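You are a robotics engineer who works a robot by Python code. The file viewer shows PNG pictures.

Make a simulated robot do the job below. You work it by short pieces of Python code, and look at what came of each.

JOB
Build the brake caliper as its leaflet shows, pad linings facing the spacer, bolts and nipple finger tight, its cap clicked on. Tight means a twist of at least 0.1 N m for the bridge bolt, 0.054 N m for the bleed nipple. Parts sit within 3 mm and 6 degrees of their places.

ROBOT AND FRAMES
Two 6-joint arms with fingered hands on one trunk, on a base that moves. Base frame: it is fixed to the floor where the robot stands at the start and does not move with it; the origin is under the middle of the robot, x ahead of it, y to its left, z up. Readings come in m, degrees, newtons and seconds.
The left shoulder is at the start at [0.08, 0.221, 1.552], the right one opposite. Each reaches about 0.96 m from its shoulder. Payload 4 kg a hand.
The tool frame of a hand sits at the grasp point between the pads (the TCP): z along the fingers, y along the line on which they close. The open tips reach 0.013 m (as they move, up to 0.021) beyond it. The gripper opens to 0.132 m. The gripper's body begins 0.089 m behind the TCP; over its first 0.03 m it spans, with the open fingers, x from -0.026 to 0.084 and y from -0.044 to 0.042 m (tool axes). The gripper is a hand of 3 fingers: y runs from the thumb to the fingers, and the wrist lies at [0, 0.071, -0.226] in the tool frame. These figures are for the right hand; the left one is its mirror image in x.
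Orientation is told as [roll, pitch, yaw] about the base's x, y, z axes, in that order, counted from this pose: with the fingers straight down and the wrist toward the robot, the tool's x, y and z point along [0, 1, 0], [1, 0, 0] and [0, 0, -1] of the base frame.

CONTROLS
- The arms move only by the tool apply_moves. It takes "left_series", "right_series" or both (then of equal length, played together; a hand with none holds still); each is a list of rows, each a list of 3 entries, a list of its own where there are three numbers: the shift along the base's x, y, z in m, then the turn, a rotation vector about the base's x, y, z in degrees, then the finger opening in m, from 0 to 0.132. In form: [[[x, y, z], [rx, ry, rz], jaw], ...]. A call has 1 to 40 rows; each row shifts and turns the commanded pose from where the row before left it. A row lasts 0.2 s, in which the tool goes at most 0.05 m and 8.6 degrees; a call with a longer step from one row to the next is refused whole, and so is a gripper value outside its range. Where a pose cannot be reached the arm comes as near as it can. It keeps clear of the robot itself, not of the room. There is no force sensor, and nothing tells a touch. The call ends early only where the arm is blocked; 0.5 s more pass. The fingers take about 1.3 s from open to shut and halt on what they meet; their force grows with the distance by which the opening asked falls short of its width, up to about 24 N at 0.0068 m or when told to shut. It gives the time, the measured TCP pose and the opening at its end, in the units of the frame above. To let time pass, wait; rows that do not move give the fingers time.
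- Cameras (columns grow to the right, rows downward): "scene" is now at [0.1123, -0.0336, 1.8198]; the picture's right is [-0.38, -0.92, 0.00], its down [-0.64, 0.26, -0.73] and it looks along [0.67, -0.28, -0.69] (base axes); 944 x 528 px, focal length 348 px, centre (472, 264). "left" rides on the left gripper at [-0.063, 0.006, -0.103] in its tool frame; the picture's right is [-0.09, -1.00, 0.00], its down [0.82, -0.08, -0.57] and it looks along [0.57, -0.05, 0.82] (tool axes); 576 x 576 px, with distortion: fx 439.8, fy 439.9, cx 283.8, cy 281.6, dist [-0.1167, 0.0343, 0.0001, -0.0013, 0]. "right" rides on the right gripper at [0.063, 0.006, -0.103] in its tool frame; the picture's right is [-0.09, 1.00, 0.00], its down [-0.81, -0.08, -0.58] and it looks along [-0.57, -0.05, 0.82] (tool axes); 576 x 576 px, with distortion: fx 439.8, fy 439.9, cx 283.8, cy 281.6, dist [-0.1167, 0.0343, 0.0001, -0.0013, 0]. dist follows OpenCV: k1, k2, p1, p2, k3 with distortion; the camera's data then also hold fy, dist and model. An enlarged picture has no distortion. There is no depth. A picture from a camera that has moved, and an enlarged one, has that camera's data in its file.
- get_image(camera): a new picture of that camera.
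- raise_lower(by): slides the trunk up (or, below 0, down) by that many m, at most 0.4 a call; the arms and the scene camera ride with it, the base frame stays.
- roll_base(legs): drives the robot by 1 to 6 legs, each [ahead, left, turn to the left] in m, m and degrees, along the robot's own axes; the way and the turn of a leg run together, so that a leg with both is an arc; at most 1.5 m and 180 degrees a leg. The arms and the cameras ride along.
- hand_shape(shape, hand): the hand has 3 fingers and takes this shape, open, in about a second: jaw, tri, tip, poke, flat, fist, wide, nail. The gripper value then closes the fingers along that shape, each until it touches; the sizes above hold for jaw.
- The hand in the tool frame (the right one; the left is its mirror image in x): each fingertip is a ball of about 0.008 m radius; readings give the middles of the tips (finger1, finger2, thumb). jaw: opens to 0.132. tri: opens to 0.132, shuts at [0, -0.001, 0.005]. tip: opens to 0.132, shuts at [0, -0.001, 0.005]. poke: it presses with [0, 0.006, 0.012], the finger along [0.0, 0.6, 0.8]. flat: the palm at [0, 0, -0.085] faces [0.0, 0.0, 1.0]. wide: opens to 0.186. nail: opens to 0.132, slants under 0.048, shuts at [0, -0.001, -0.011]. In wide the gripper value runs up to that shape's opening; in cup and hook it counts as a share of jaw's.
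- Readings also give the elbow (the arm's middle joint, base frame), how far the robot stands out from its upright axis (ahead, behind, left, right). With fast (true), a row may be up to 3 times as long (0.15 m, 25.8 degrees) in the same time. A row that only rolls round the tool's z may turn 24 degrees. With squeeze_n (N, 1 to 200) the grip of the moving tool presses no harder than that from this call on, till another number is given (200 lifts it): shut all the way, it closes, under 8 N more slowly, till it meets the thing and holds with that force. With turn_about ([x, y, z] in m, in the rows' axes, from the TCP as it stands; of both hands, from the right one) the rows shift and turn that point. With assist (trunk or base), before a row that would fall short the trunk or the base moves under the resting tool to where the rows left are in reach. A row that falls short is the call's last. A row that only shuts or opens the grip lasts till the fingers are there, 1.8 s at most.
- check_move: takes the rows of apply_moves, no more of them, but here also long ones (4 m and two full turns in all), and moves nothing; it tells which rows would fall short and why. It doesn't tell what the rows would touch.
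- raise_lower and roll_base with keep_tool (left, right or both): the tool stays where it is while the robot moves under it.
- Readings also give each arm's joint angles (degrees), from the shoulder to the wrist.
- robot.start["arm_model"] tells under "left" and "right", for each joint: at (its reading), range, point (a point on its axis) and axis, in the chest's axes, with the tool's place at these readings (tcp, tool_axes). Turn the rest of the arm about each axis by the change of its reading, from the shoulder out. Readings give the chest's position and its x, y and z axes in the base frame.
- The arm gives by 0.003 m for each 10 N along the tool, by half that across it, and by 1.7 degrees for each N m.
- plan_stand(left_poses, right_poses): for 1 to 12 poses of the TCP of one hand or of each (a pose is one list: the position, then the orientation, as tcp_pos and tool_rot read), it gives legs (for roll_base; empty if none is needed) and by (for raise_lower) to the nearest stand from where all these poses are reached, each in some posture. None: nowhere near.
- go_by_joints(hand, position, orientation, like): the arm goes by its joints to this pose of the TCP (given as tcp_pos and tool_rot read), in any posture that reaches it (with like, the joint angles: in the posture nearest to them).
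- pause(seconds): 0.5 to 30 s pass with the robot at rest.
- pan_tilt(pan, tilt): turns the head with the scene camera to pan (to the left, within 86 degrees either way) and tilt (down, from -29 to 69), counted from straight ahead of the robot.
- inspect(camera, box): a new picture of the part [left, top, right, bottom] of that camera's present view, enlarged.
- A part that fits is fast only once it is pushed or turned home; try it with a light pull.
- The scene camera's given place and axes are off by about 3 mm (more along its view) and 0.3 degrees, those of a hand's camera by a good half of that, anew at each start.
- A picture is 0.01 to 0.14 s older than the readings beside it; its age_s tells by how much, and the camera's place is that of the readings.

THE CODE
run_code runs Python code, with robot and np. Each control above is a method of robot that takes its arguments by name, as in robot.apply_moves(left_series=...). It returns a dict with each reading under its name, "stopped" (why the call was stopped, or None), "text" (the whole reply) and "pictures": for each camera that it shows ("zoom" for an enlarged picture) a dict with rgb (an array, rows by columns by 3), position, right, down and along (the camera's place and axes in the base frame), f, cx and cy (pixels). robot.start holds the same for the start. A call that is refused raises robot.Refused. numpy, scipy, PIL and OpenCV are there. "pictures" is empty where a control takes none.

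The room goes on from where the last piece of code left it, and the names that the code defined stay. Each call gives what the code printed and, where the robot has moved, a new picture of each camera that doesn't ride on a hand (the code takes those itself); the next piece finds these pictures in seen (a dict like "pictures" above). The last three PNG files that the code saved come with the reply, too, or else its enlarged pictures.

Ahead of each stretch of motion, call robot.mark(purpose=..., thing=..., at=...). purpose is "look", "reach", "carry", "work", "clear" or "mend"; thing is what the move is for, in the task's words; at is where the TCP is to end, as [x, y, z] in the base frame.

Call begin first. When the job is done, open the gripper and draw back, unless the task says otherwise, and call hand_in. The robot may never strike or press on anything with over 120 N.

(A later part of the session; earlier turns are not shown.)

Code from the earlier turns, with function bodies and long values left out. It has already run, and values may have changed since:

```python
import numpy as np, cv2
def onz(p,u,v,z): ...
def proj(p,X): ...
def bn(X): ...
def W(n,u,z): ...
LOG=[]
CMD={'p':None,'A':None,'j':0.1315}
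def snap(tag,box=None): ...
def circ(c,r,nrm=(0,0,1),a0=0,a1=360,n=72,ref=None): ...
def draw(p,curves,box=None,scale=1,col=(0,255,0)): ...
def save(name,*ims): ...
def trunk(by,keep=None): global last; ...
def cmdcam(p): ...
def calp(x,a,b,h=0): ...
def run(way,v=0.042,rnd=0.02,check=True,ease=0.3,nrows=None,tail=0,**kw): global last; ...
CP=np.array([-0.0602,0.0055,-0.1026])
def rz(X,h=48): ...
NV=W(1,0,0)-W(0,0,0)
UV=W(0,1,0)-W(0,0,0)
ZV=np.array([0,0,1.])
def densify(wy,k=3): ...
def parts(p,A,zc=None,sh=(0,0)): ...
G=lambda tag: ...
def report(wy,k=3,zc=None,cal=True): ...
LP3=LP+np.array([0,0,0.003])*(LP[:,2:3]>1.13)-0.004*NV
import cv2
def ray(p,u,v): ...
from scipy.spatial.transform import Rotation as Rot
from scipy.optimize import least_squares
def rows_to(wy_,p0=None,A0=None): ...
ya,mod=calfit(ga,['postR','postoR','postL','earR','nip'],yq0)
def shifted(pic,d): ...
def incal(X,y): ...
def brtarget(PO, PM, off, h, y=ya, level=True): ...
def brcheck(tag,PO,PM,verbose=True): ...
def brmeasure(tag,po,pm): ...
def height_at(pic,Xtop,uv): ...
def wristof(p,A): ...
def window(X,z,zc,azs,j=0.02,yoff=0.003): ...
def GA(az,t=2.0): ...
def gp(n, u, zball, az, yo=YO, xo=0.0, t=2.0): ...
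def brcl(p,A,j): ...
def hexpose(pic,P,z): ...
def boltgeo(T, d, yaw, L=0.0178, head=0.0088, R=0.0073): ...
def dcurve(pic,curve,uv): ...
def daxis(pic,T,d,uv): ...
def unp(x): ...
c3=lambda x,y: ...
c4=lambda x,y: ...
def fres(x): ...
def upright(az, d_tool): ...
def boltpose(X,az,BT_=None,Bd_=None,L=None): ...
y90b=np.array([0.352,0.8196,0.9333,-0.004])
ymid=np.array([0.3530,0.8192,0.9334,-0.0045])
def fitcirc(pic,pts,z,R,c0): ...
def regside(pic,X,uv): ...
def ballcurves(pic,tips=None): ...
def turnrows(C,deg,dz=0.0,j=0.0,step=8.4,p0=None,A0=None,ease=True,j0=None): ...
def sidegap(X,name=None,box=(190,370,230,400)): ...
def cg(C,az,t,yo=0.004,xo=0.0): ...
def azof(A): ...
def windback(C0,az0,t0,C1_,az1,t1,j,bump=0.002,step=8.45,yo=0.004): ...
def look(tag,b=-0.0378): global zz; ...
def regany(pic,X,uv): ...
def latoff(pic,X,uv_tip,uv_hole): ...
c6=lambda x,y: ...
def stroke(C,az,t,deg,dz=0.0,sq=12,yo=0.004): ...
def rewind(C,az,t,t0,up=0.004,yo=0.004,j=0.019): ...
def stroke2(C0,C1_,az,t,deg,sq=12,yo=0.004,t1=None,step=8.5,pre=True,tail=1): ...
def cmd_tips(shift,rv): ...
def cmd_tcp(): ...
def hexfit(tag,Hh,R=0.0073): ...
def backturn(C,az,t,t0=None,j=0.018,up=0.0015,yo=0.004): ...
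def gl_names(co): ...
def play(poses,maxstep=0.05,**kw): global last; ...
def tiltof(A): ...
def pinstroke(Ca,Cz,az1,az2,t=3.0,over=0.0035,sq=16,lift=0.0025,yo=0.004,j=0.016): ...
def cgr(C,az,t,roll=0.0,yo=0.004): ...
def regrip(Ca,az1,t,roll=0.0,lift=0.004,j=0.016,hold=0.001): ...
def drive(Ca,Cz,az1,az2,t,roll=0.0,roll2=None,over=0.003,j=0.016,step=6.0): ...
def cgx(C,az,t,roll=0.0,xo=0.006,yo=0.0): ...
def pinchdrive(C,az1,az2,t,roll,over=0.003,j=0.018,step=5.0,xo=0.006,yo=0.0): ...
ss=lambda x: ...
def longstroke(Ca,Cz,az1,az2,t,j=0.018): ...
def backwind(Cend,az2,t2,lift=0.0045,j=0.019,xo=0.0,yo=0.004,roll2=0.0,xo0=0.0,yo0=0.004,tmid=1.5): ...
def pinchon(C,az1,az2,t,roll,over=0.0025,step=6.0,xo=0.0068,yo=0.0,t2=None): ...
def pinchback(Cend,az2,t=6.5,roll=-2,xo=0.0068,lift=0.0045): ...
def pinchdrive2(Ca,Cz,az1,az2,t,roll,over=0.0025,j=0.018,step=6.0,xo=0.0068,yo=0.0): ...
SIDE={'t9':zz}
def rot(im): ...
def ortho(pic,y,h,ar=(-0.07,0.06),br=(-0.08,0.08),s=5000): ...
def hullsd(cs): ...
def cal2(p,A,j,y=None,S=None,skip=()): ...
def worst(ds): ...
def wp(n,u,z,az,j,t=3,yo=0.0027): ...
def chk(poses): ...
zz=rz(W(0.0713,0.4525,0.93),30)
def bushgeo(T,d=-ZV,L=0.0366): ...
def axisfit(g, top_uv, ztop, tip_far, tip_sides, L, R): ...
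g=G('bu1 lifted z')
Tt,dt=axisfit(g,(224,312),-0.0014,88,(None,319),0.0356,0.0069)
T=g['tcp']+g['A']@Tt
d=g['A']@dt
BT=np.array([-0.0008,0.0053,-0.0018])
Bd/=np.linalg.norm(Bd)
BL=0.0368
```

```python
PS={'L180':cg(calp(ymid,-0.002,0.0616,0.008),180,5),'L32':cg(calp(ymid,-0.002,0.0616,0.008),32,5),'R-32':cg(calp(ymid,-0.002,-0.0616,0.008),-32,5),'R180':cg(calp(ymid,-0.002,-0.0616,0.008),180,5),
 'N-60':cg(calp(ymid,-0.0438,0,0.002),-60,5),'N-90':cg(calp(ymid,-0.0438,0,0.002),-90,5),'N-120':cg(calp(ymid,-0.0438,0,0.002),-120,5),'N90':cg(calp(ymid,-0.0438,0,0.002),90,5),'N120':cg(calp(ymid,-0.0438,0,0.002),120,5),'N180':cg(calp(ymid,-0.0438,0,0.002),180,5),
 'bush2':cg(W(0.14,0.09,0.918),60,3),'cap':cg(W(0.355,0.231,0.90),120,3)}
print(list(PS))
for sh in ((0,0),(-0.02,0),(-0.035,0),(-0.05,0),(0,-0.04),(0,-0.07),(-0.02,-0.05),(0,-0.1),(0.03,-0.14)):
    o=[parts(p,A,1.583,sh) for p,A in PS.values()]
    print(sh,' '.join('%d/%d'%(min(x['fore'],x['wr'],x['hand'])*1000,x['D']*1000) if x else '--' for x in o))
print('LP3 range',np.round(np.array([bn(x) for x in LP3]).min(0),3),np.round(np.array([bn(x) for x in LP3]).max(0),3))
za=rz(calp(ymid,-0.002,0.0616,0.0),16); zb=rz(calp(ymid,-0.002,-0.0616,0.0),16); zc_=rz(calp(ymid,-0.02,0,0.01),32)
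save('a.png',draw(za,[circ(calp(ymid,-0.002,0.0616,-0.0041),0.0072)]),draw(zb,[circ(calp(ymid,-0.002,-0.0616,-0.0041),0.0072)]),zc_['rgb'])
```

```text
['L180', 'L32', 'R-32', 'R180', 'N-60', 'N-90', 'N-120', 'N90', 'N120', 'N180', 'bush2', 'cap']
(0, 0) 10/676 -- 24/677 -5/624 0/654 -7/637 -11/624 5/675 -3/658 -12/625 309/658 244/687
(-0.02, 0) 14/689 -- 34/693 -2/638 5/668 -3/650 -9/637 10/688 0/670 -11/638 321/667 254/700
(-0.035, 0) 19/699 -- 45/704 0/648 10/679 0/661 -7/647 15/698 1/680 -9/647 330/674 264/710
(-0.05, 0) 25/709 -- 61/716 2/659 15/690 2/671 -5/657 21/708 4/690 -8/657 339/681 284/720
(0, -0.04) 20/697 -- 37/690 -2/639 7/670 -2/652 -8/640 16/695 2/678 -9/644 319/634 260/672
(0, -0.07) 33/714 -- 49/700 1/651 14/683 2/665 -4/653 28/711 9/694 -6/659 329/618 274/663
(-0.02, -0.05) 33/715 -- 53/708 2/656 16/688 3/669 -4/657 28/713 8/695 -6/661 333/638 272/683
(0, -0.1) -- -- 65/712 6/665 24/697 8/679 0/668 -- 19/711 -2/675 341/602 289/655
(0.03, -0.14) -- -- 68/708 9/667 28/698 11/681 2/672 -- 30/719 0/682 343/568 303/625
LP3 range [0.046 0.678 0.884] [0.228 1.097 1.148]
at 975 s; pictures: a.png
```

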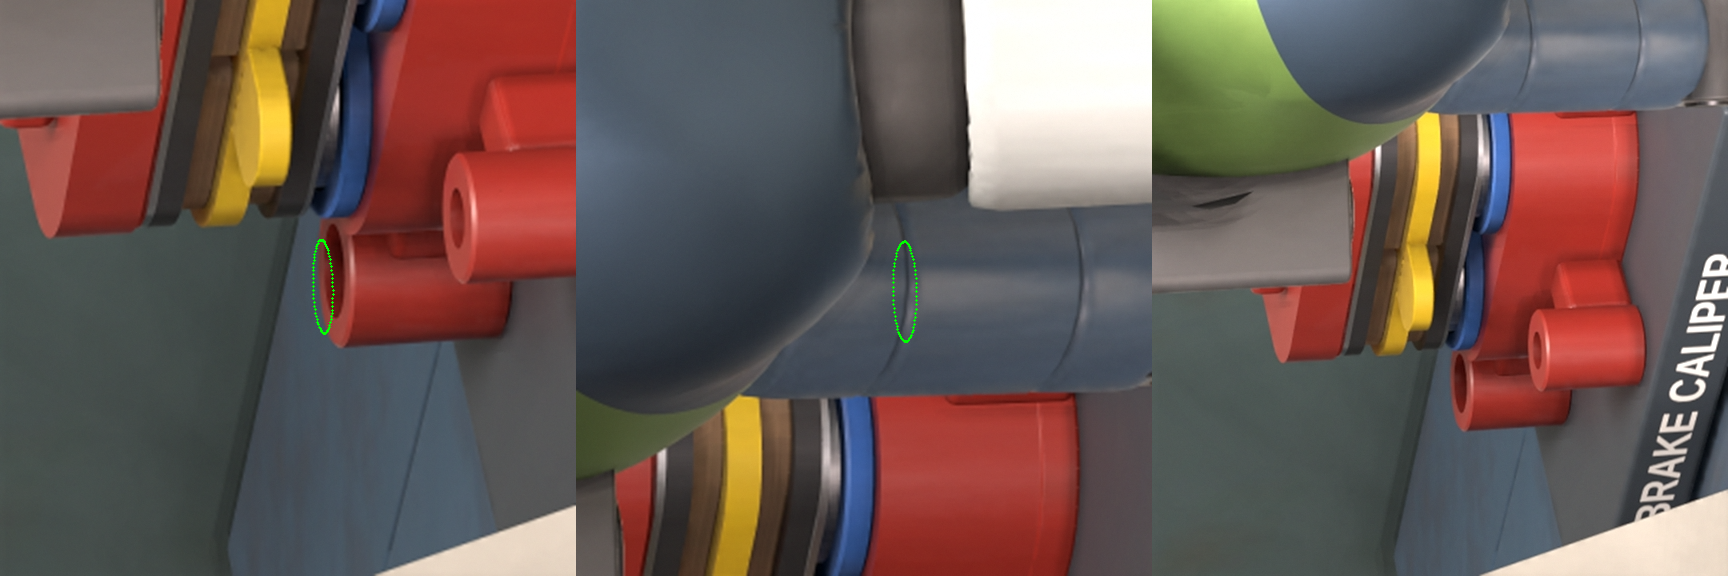

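```python
EL=calp(ya,-0.002,0.0616,-0.0041); print(bn(EL),bn(calp(y90b,-0.002,0.0616,-0.0041)))
def tp(n,u,z,az,j=0.0): return boltpose(W(n,u,z),az)+(j,)
way=[tp(0.10,0.465,0.943,56),tp(0.24,0.54,0.975,82),tp(0.335,0.65,0.998,96),tp(0.36,0.77,1.003,92),tp(0.356,0.86,1.0,76),tp(0.352,0.887,0.984,50),tp(0.352,0.883,0.972,34)]
report([(CMD['p'],CMD['A'],0)]+way,2,cal=False); print(worst([cal2(p,A,0.012,ya) for p,A,_ in densify(way,5)]),[np.round(wristof(p,A),3) for p,A,_ in way])
print(chk(way)[:200])
```

```text
[0.3529 0.8799 0.9294] [0.3502 0.8812 0.9292]
q6 [105, 105, 106, 108, 110, 108, 109, 107, 110, 111, 114, 114, 115, 112, 111, 110]
D [465, 465, 457, 450, 472, 504, 535, 573, 601, 634, 658, 684, 698, 710, 712, 714]
fore [152, 152, 148, 145, 102, 87, 61, 49, 47, 58, 69, 85, 93, 100, 98, 96]
bridge 22.3 postL 22.8 [array([0.128, 0.501, 1.209]), array([0.249, 0.585, 1.241]), array([0.333, 0.696, 1.264]), array([0.361, 0.816, 1.269]), array([0.37 , 0.904, 1.266]), array([0.384, 0.92 , 1.25 ]), array([0.392, 0.906, 1.238])]
every row is in reach
left fingertips at the last pose, as now bent (base frame): [[1.24, 0.045, 1.003], [1.243, 0.069, 1.004], [1.215, 0.061, 1.003]]
at 975 s; pictures: scene
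```

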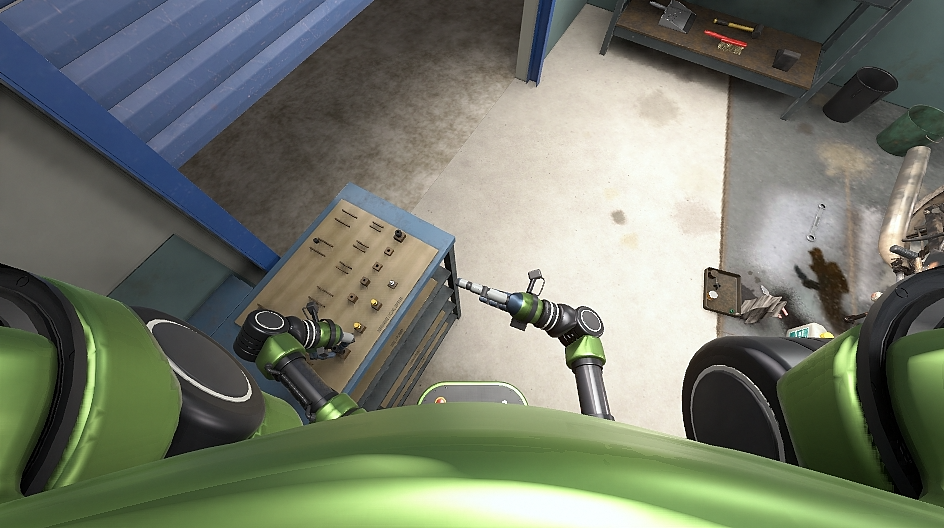

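```python
way=[tp(0.10,0.465,0.943,56),tp(0.24,0.54,0.975,82),tp(0.335,0.65,0.998,98),tp(0.36,0.77,1.002,98),tp(0.356,0.86,0.998,84),tp(0.352,0.885,0.983,54),tp(0.352,0.8825,0.973,34)]
robot.mark(purpose='carry',thing='bush',at=[float(x) for x in way[-1][0]])
def look2(tag,X,box=(170,60,410,300),h=20,gain=1.4):
    global zz
    snap(tag); g=snap(tag+' z',box); zz=rz(X,h); SIDE[tag]=zz
    save('a.png',np.clip(g['rgb']*gain,0,255).astype(np.uint8),np.clip(zz['rgb']*1.2,0,255).astype(np.uint8),G(tag)['rgb'])
if run(way,v=0.032,tail=2):
    look2('bu1 cal',EL+0.025*ZV)
```

```text
t 983.6 stopped None | tcp [0.3466 0.8795 1.0069] rot [0.8, -5.7, -7.2] open 0.0131 tips [[-0.0116, 0.0129, 0.0038], [0.0129, 0.013, 0.0048], [0.0001, -0.0133, 0.0024]] q [96.0, 45.8, 0.0, 32.3, -2.2, -112.3, -2.6] chest z 1.5828 {}
   err mm (n,u,z) [-0.7 -0.8 -0.7] rows 38
at 984 s; pictures: scene, a.png
```

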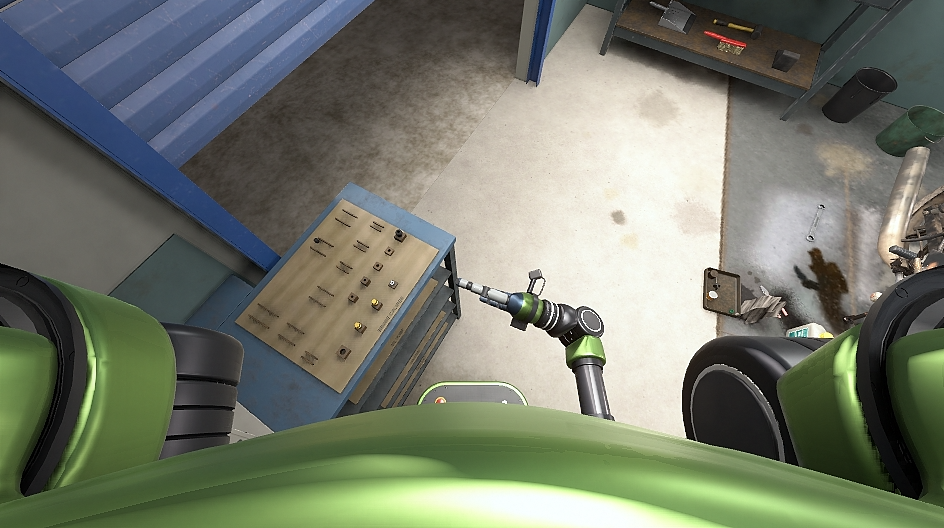

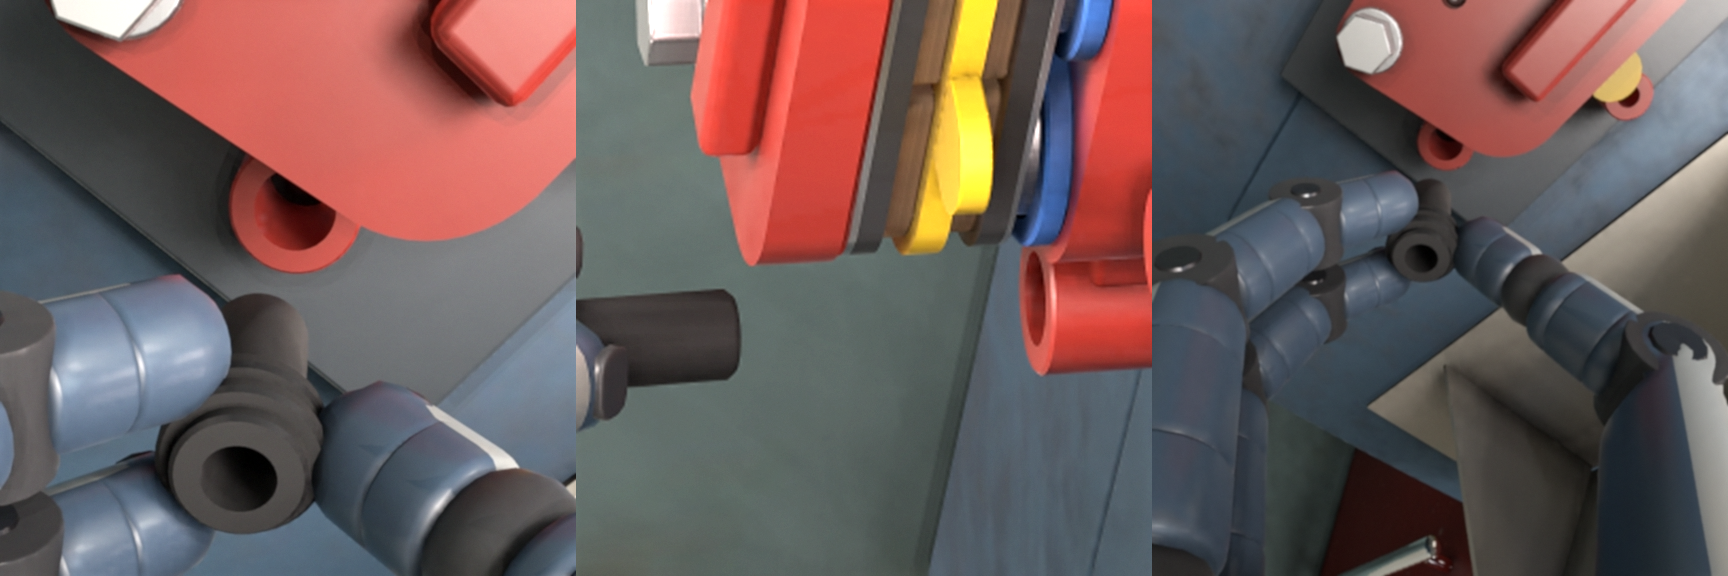

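```python
g=G('bu1 cal z')
Tt,dt=axisfit(g,(239,478),-0.0016,293,(None,308),0.0358,0.0069); print(np.round(Tt*1000,1),np.round(np.degrees(np.arcsin(dt[:2])),1),'tip',np.round((Tt+0.0368*dt)*1000,1))
rim=[(253,208),(257,226),(271,243),(296,250),(320,241),(333,222),(262,183)]
for z_ in (0.9283,0.9293):
    print(z_,fitcirc(g,rim,z_,0.0073,EL),fitcirc(cmdcam(g),rim,z_,0.0073,EL))
tipw=g['tcp']+g['A']@(BT+Bd*BL); print('tip meas',bn(tipw),'cmd',bn(CMD['p']+CMD['A']@(BT+Bd*BL)))
Hh=W(*fitcirc(g,rim,0.9293,0.0073,EL),0.9293)
print(latoff(zz,tipw,(728-576,335),(1037-576,305)), 'hand-cam offset',bn(Hh)-bn(tipw))
T=g['tcp']+g['A']@BT; d=g['A']@Bd; zr=regany(zz,tipw,(728-576,335))
save('a.png',draw(g,bushgeo(T,d)+[circ(Hh,0.0073),circ(Hh,0.0112)],box=[130,130,400,550],scale=2),draw(zr,bushgeo(T,d)+[circ(Hh,0.0073),circ(Hh,0.0112)],box=[0,200,576,450],scale=2))
```

```text
[ 1.8  4.4 -1.6] [-3.5 -3.3] tip [-0.4  2.2 35.1]
0.9283 [0.3532 0.8788] [0.3543 0.8813]
0.9293 [0.3533 0.8784] [0.3544 0.881 ]
tip meas [0.3517 0.8818 0.9724] cmd [0.352  0.8825 0.973 ]
(array([ 0.0017, -0.0485]), array([ 0.7758, -0.631 ])) hand-cam offset [ 0.0016 -0.0034 -0.0431]
at 984 s; pictures: a.png
```

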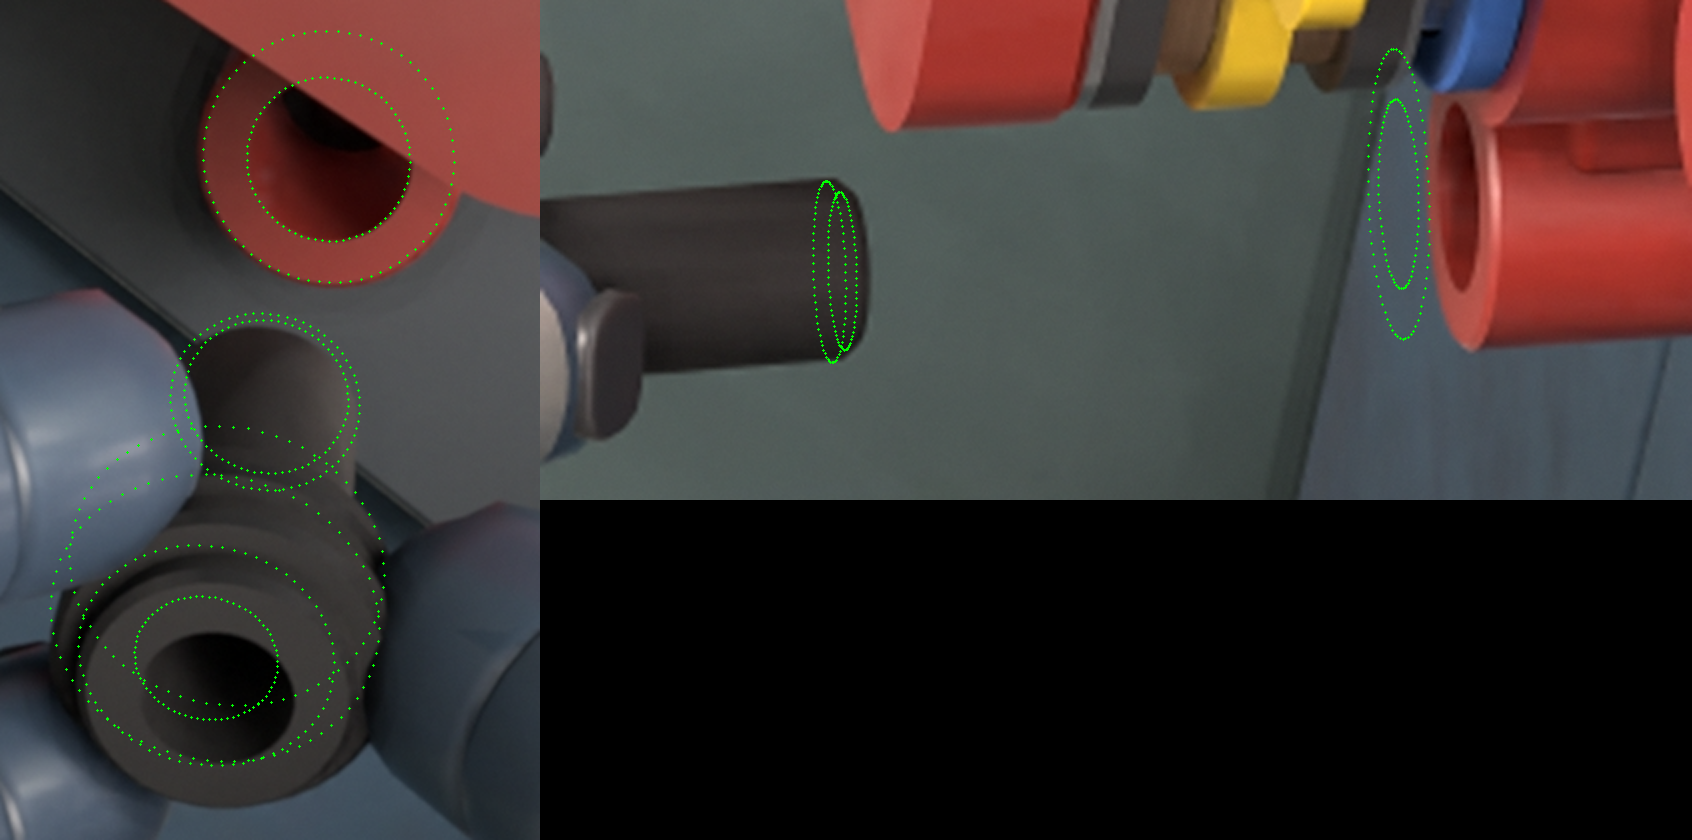

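```python
for zt in (-0.005,-0.006,-0.007):
    Tt,dt=axisfit(g,(239,478),zt,293,(None,308),0.0358,0.0069); tipw=g['tcp']+g['A']@(Tt+dt*BL)
    lo,lat=latoff(zz,tipw,(733-576,335),(1037-576,298)); off=bn(Hh)-bn(tipw)
    print(zt,np.round(Tt*1000,1),np.round(np.degrees(np.arcsin(dt[:2])),1),'tip',np.round((Tt+BL*dt)*1000,1),'off',np.round(off*1000,1),'lat pred',round(float(off[:2]@lat)*1000,1),'side',np.round(lo*1000,1),'world tilt',np.round(np.degrees(np.arcsin([(g['A']@dt)@NV,(g['A']@dt)@UV])),1))
```

```text
-0.005 [-0.3  4.4 -5. ] [-2.1 -3. ] tip [-1.7  2.5 31.7] off [  1.4  -3.2 -46.3] lat pred 3.1 side [  2.9 -47.8] world tilt [3.  0.4]
-0.006 [-0.9  4.4 -6. ] [-1.7 -2.9] tip [-2.   2.6 30.7] off [  1.2  -2.8 -47.2] lat pred 2.7 side [  2.9 -47.8] world tilt [2.8 0.8]
-0.007 [-1.6  4.5 -7. ] [-1.3 -2.8] tip [-2.4  2.6 29.7] off [  1.   -2.5 -48.2] lat pred 2.4 side [  2.9 -47.7] world tilt [2.7 1.2]
at 984 s; pictures: none, as the robot has not moved
```

```python
BT=np.array([-0.0009,0.0044,-0.006]); Bd=np.array([-0.015,-0.05,1.0]); Bd/=np.linalg.norm(Bd)
tipc=CMD['p']+CMD['A']@(BT+Bd*BL)
Bd2=np.array([-0.008,-0.063,1.0]); Bd2/=np.linalg.norm(Bd2); A1=upright(34,Bd2)
tgt=tipc+0.0012*NV-0.0025*UV+0.0*ZV
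p1=tgt-A1@(BT+Bd*BL); print(parts(p1,A1),bn(tgt))
ps=[(CMD['p']+(p1-CMD['p'])*0.5,A1,0.0),(p1,A1,0.0)]
if chk(ps).startswith('every'):
    robot.mark(purpose='carry',thing='bush',at=[float(x) for x in p1-0.06*ZV])
    play(ps); trunk(-0.038,'right'); look2('bu1 in0',EL+0.008*ZV,box=(200,120,360,280),h=16)
```

```text
{'fore': np.float64(0.11217536151054044), 'wr': np.float64(0.16050080689675073), 'hand': np.float64(0.10000485834196476), 'q6': np.float64(109.82877886762076), 'D': np.float64(0.7175507598960823)} [0.3533 0.88   0.9771]
t 984.5 stopped None | tcp [0.3478 0.879  1.0091] rot [0.3, -4.1, -7.1] open 0.0131 tips [[-0.0116, 0.0129, 0.0038], [0.0129, 0.013, 0.0048], [0.0001, -0.0133, 0.0024]] q [96.0, 49.1, 0.0, 25.9, -1.9, -110.7, -2.6] chest z 1.5828 {}
   err mm [-1.1  0.5  1.4]
t 985.6 stopped None | tcp [0.3486 0.8781 0.9699] rot [0.3, -4.1, -7.1] open 0.0128 tips [[-0.0116, 0.0129, 0.0038], [0.0129, 0.013, 0.0048], [0.0001, -0.0133, 0.0024]] q [96.0, 49.3, 0.0, 25.2, -1.8, -110.3, -2.5] chest z 1.5449 {}
   err mm [-0.4 -0.4  0.2] [-0.798, 0.042]
at 986 s; pictures: scene, a.png
```

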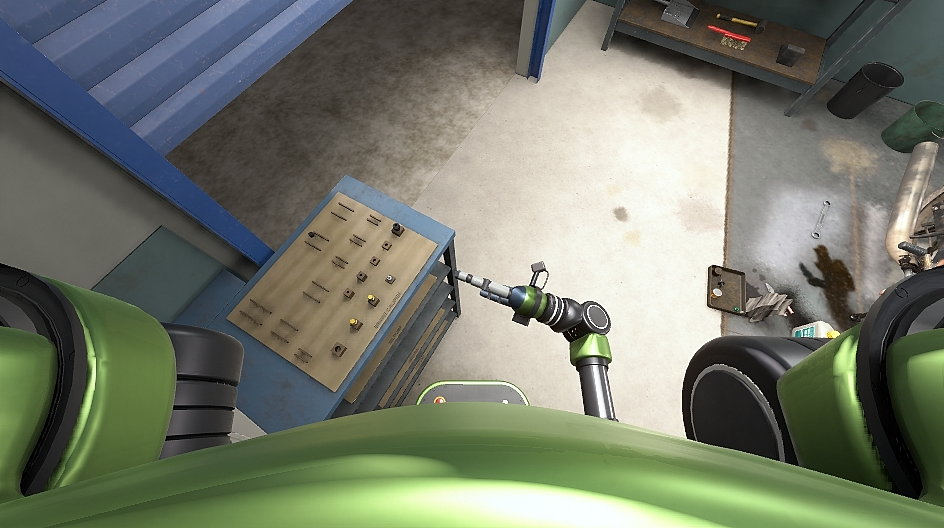

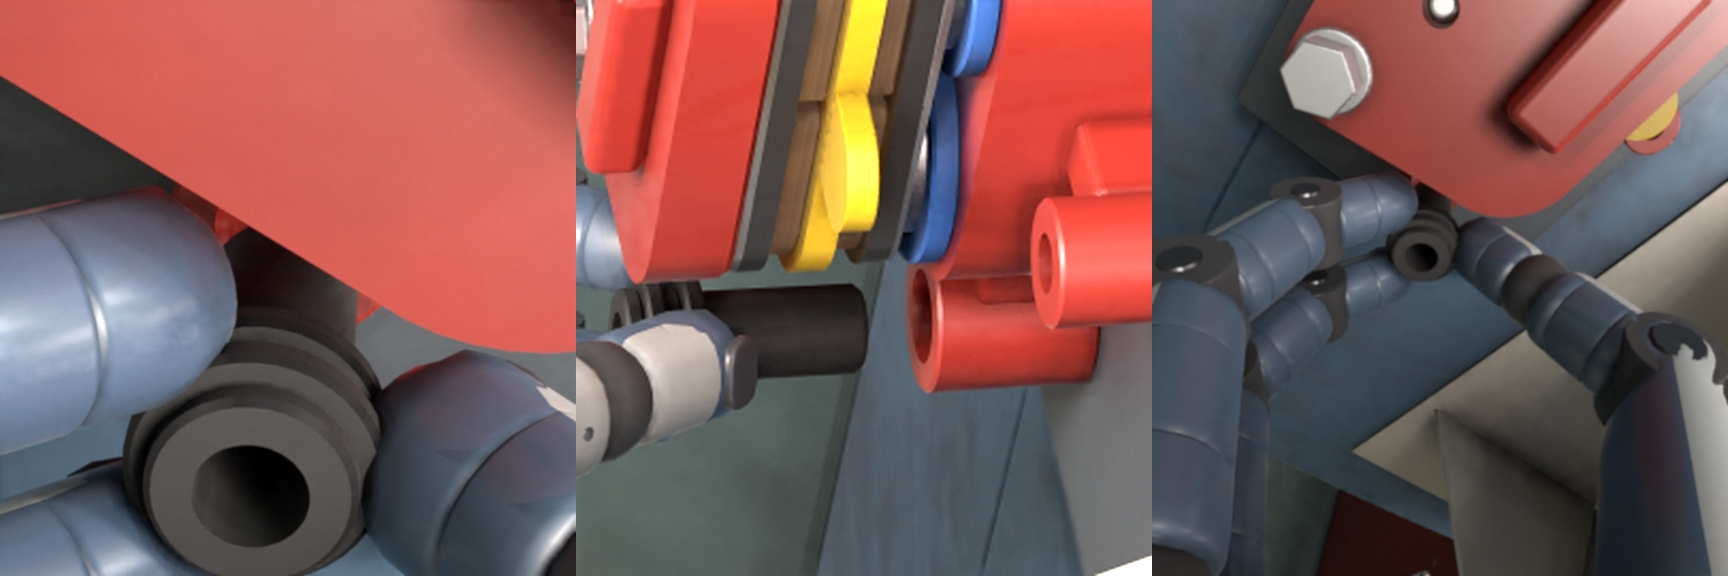

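```python
g=G('bu1 in0 z')
Tt,dt=axisfit(g,(250,497),-0.006,222,(None,357),0.0358,0.0069); tipw=g['tcp']+g['A']@(BT+Bd*BL)
P=np.array([bn(onz(g,*q,0.9293))[:2] for q in [(215,215),(217,232),(172,188),(377,303),(358,322)]]); Rr=np.array([0.0073,0.0073,0.0114,0.0114,0.0114])
c=least_squares(lambda c:np.linalg.norm(P-c,axis=1)-Rr,bn(Hh)[:2],x_scale=0.001); H2=W(*c.x,0.9293)
print(np.round(Tt*1000,1),'res',np.round(c.fun*1000,2),'hole',c.x,'off',np.round((bn(H2)-bn(tipw))*1000,1))
print(latoff(zz,tipw,(859-576,328),(921-576,322)))
T=g['tcp']+g['A']@BT; d=g['A']@Bd
save('a.png',draw(g,bushgeo(T,d)+[circ(H2,0.0073),circ(H2,0.0114)],box=[100,100,450,576],scale=2),cv2.resize(np.clip(g['rgb'][100:576,100:450]*1.8,0,255).astype(np.uint8),None,fx=2,fy=2))
```

```text
[-1.4  2.4 -6. ] res [-0.02 -0.34  0.54 -0.    0.24] hole [0.3524 0.8775] off [ -0.8  -2.1 -10.1]
(array([ 0.0003, -0.0099]), array([ 0.7743, -0.6328]))
at 986 s; pictures: a.png
```

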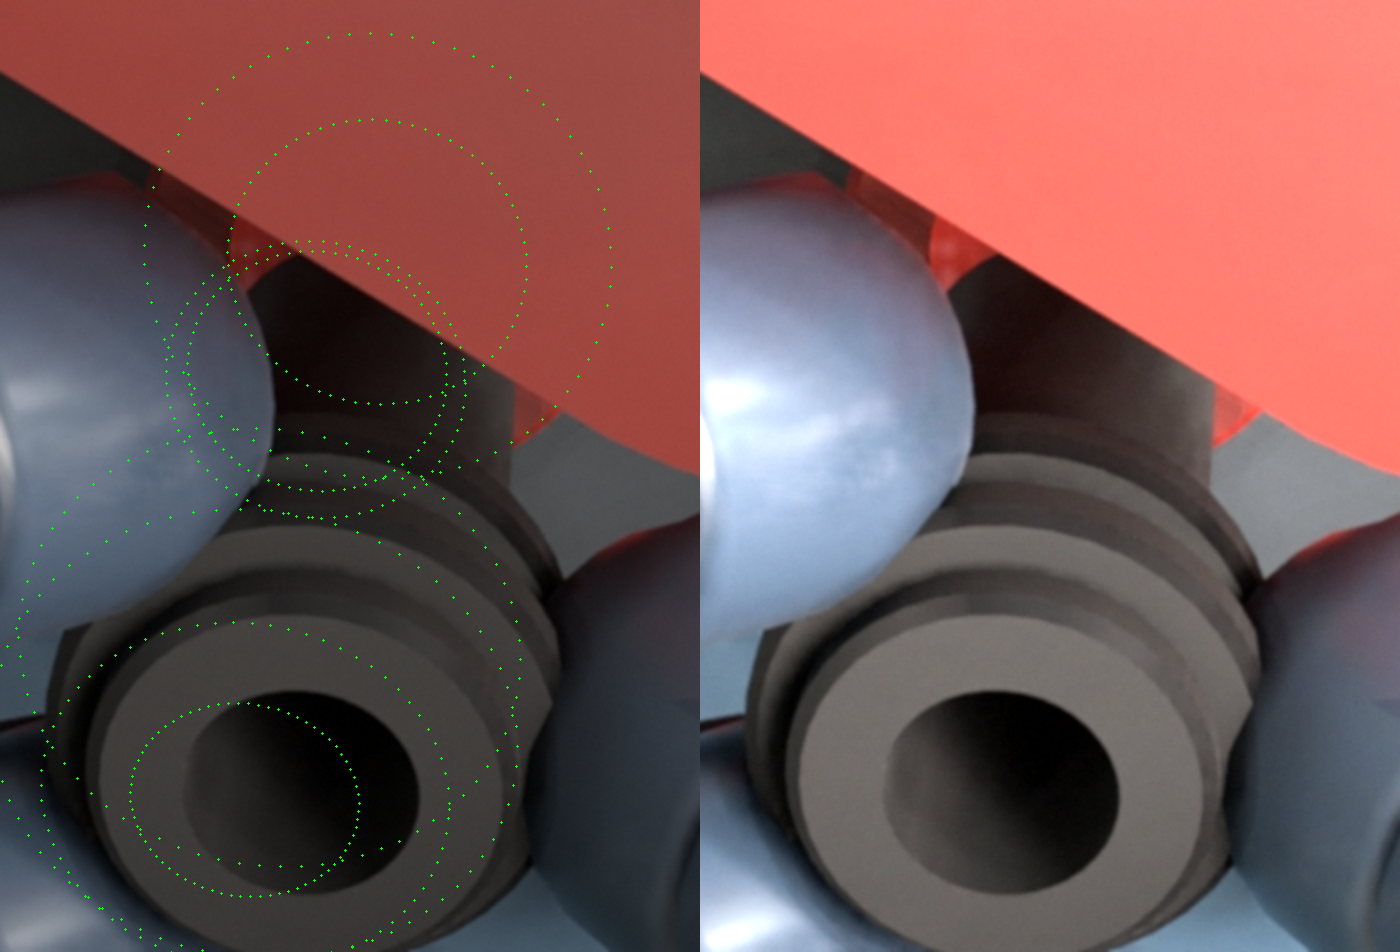

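```python
Ms=[p['A'].T@np.array([p['right'],p['down'],p['along']]).T for p in LOG[-150:] if 'A' in p]
Rtc=Rot.from_matrix(np.array(Ms)).mean().as_matrix(); print(np.round(Rtc,3),'spread',np.degrees(np.std((Rot.from_matrix(np.array(Ms))*Rot.from_matrix(Rtc).inv()).as_rotvec(),0)),CP)
def fixpose(g):
    M=np.array([g['right'],g['down'],g['along']]).T; A=M@Rtc.T; g['A']=A; g['tcp']=g['position']-A@CP; return g
p1=CMD['p']+0.0004*NV-0.0004*UV
robot.mark(purpose='work',thing='bush',at=[float(x) for x in p1-0.027*ZV])
play([(p1,CMD['A'],0.0)]); trunk(-0.015,'right'); look2('bu1 in1',EL+0.008*ZV,box=(200,120,360,280),h=16)
```

```text
[[-0.092  0.814  0.573]
 [-0.996 -0.076 -0.053]
 [-0.    -0.575  0.818]] spread [0.0782 0.0775 0.0736] [-0.0602  0.0055 -0.1026]
t 986.3 stopped None | tcp [0.349  0.8794 0.9723] rot [0.3, -4.1, -7.1] open 0.0128 tips [[-0.0116, 0.0129, 0.0038], [0.0129, 0.013, 0.0048], [0.0001, -0.0133, 0.0024]] q [96.0, 49.7, 0.0, 24.6, -1.8, -110.0, -2.5] chest z 1.5451 {}
   err mm [-0.3  1.3  2.6]
t 987.1 stopped None | tcp [0.348  0.8797 0.9566] rot [0.3, -4.1, -7.1] open 0.0128 tips [[-0.0116, 0.0129, 0.0038], [0.0129, 0.013, 0.0048], [0.0001, -0.0133, 0.0024]] q [95.9, 49.4, 0.0, 25.3, -1.8, -110.5, -2.5] chest z 1.5288 {}
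   err mm [-1.3  1.6  1.9] [-0.783, 0.057]
at 987 s; pictures: scene, a.png
```

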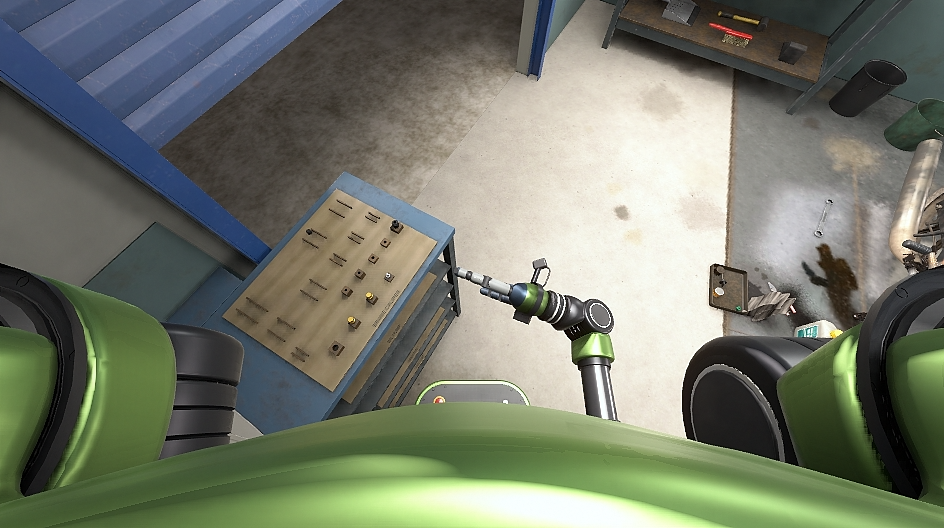

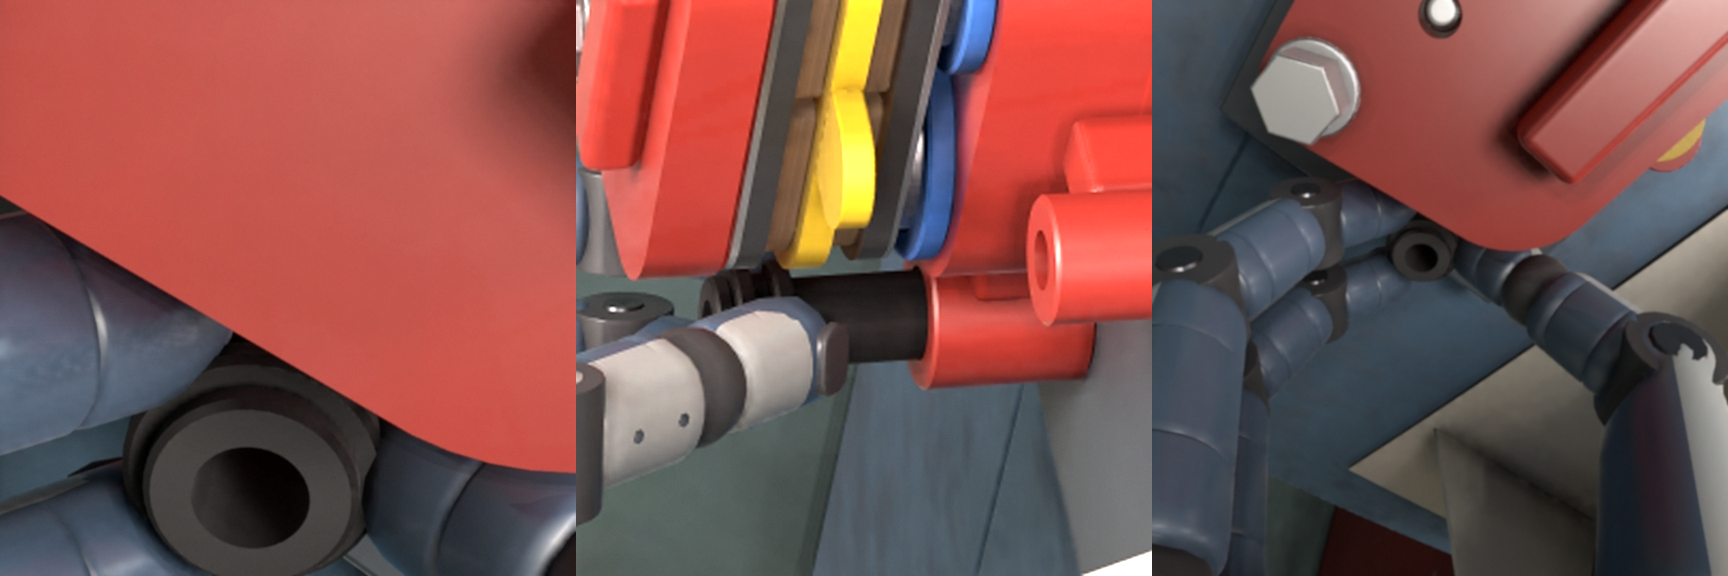

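```python
trunk(-0.012,'right'); look2('bu1 in2',EL+0.008*ZV,box=(200,140,360,300),h=16)
```

```text
t 987.9 stopped None | tcp [0.3485 0.8799 0.9445] rot [0.3, -4.1, -7.1] open 0.0128 tips [[-0.0116, 0.0129, 0.0038], [0.0129, 0.013, 0.0048], [0.0001, -0.0133, 0.0024]] q [95.9, 49.3, 0.0, 25.4, -1.8, -110.5, -2.5] chest z 1.5181 {}
   err mm [-0.8  1.8  1.8] [-0.771, 0.069]
at 988 s; pictures: scene, a.png
```

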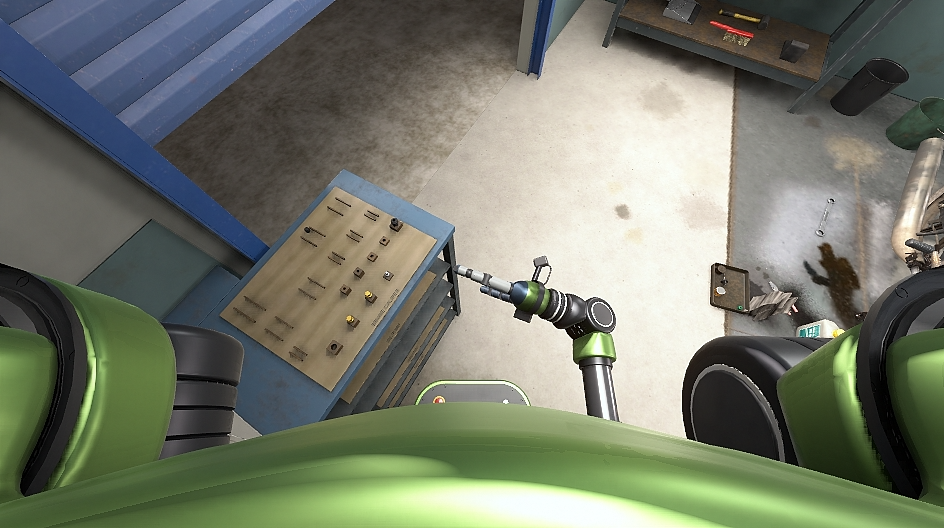

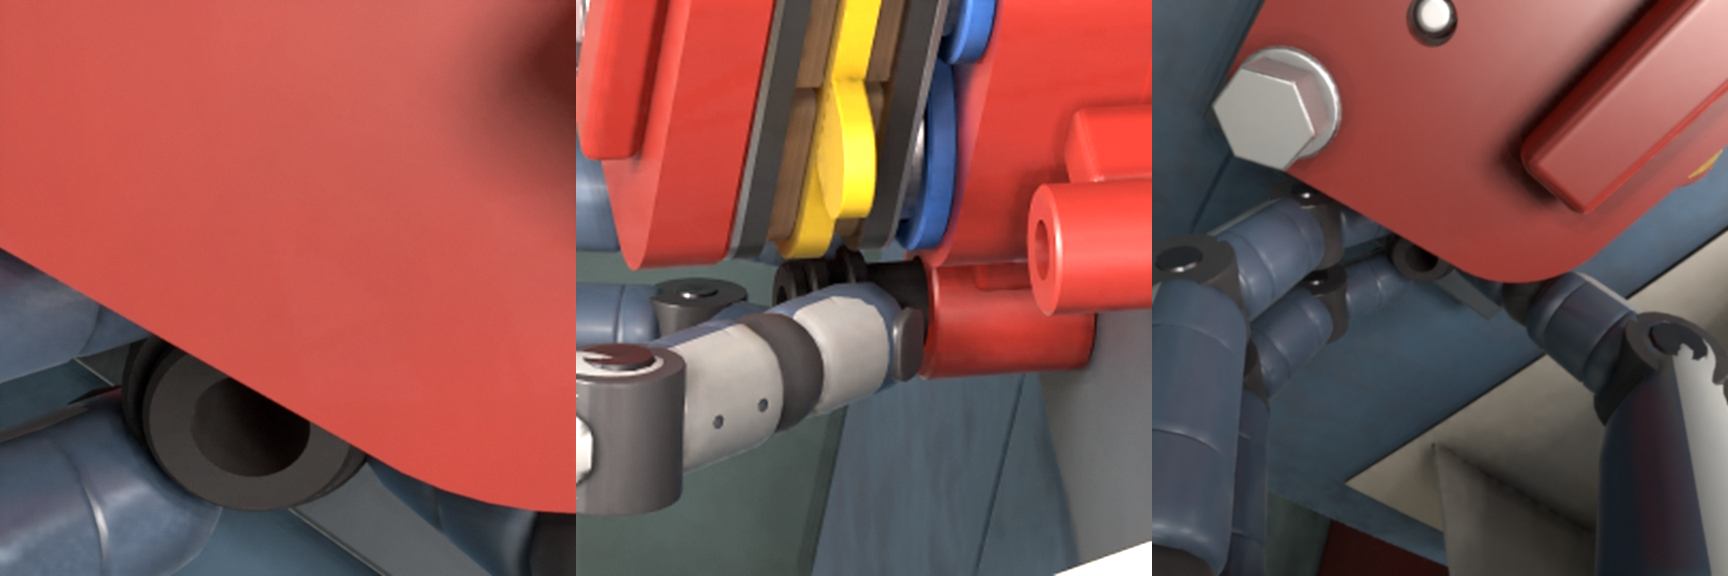

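```python
p0,A0=CMD['p'].copy(),CMD['A'].copy()
ps=[(p0,A0,0.02),(p0+0.002*ZV,A0,0.021),(p0+0.009*ZV,A0,0.021),(p0+0.017*ZV,A0,0.021),(p0+0.020*ZV,A0,0.02)]
print(chk(ps)[:100],parts(*ps[-1][:2])['q6'],worst([cal2(p,A,j,ya,skip=('earL',)) for p,A,j in ps]),worst([cal2(p0+z_*ZV,A0,0.0,ya,skip=('earL',)) for z_ in (0.02,0.015,0.01,0.005)]))
PB0=p0.copy()
if chk(ps).startswith('every'):
    play(ps); look2('bu1 rel',EL+0.008*ZV,box=(200,120,360,280),h=16)
```

```text
left hand would fall short: row 5 (row 5: joint 5 at its end (1 is at the shoulder); short by 0.004  116.90713812796149 house 2.0 boot 5.5 bridge 3.6 house 5.0
at 988 s; pictures: scene
```

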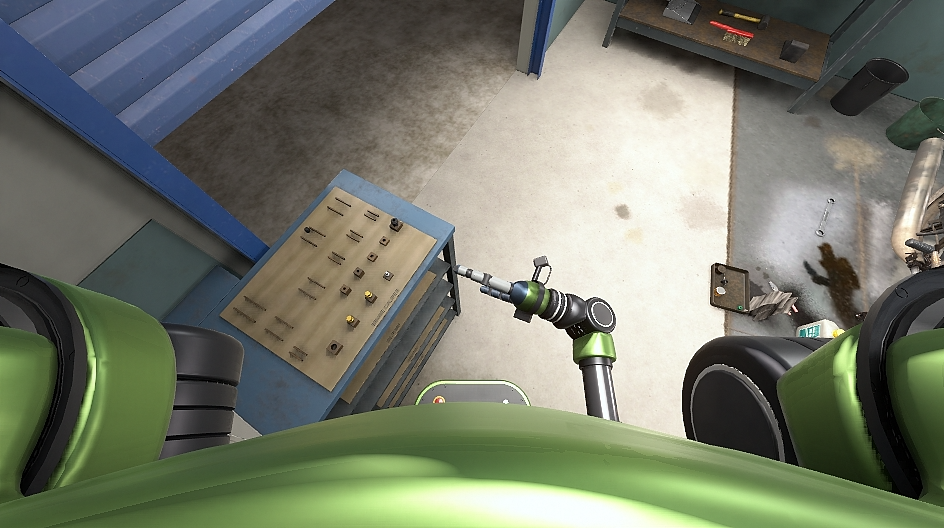

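```python
ps=[(p0,A0,0.02),(p0+0.001*ZV,A0,0.021),(p0+0.006*ZV,A0,0.021),(p0+0.012*ZV,A0,0.021)]
if chk(ps).startswith('every'):
    play(ps); look2('bu1 rel',EL+0.008*ZV,box=(200,120,360,280),h=16)
```

```text
t 989.8 stopped None | tcp [0.3481 0.8786 0.9558] rot [0.3, -4.1, -7.1] open 0.022 tips [[-0.0117, 0.0185, 0.005], [0.0122, 0.0175, 0.0049], [-0.0005, -0.0201, 0.0039]] q [95.9, 47.3, 0.0, 31.3, -1.9, -114.3, -2.6] chest z 1.5182 {}
   err mm [-1.2  0.5  1.1]
at 990 s; pictures: scene, a.png
```

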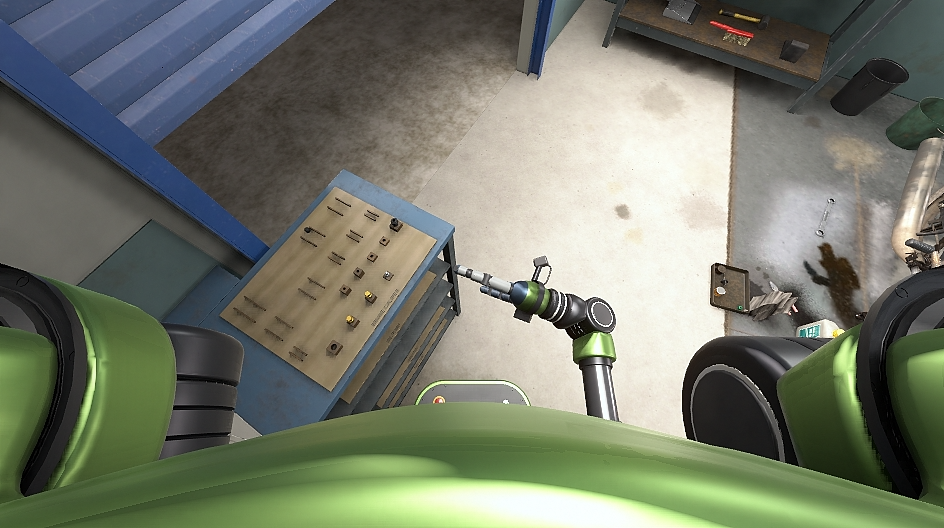

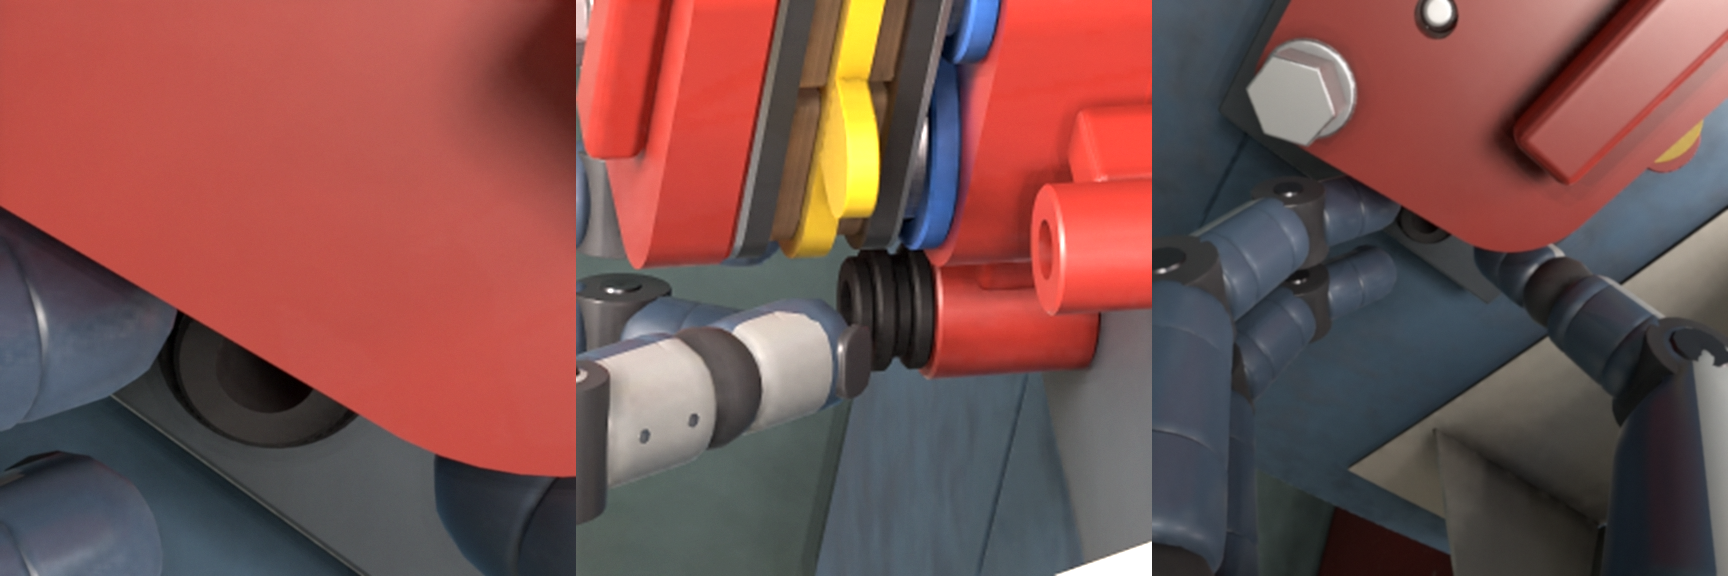

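```python
za=rz(EL+0.005*ZV,7)
p1=CMD['p'].copy()
ps=[(p1,A0,0.008),(p1,A0,0.0),(p1-0.003*ZV,A0,0.0),(p1-0.006*ZV,A0,0.0),(p1-0.0085*ZV,A0,0.0),(p1-0.0085*ZV,A0,0.0)]
robot.mark(purpose='work',thing='bush',at=[float(x) for x in ps[-1][0]])
play(ps,squeeze_n=20); look2('bu1 press',EL+0.008*ZV,box=(200,120,360,280),h=16)
zb=rz(EL+0.005*ZV,7); save('b.png',np.clip(za['rgb']*1.6,0,255).astype(np.uint8),np.clip(zb['rgb']*1.6,0,255).astype(np.uint8))
```

```text
t 992.3 stopped None | tcp [0.3486 0.879  0.9501] rot [0.3, -4.3, -7.2] open 0.0002 tips [[-0.0121, 0.0025, 0.0027], [0.0119, 0.0023, 0.004], [0.0003, -0.002, 0.0008]] q [96.0, 48.6, 0.0, 27.6, -1.8, -111.9, -2.6] chest z 1.5191 {}
   err mm [-0.7  0.9  3.9]
at 992 s; pictures: scene, a.png, b.png
```

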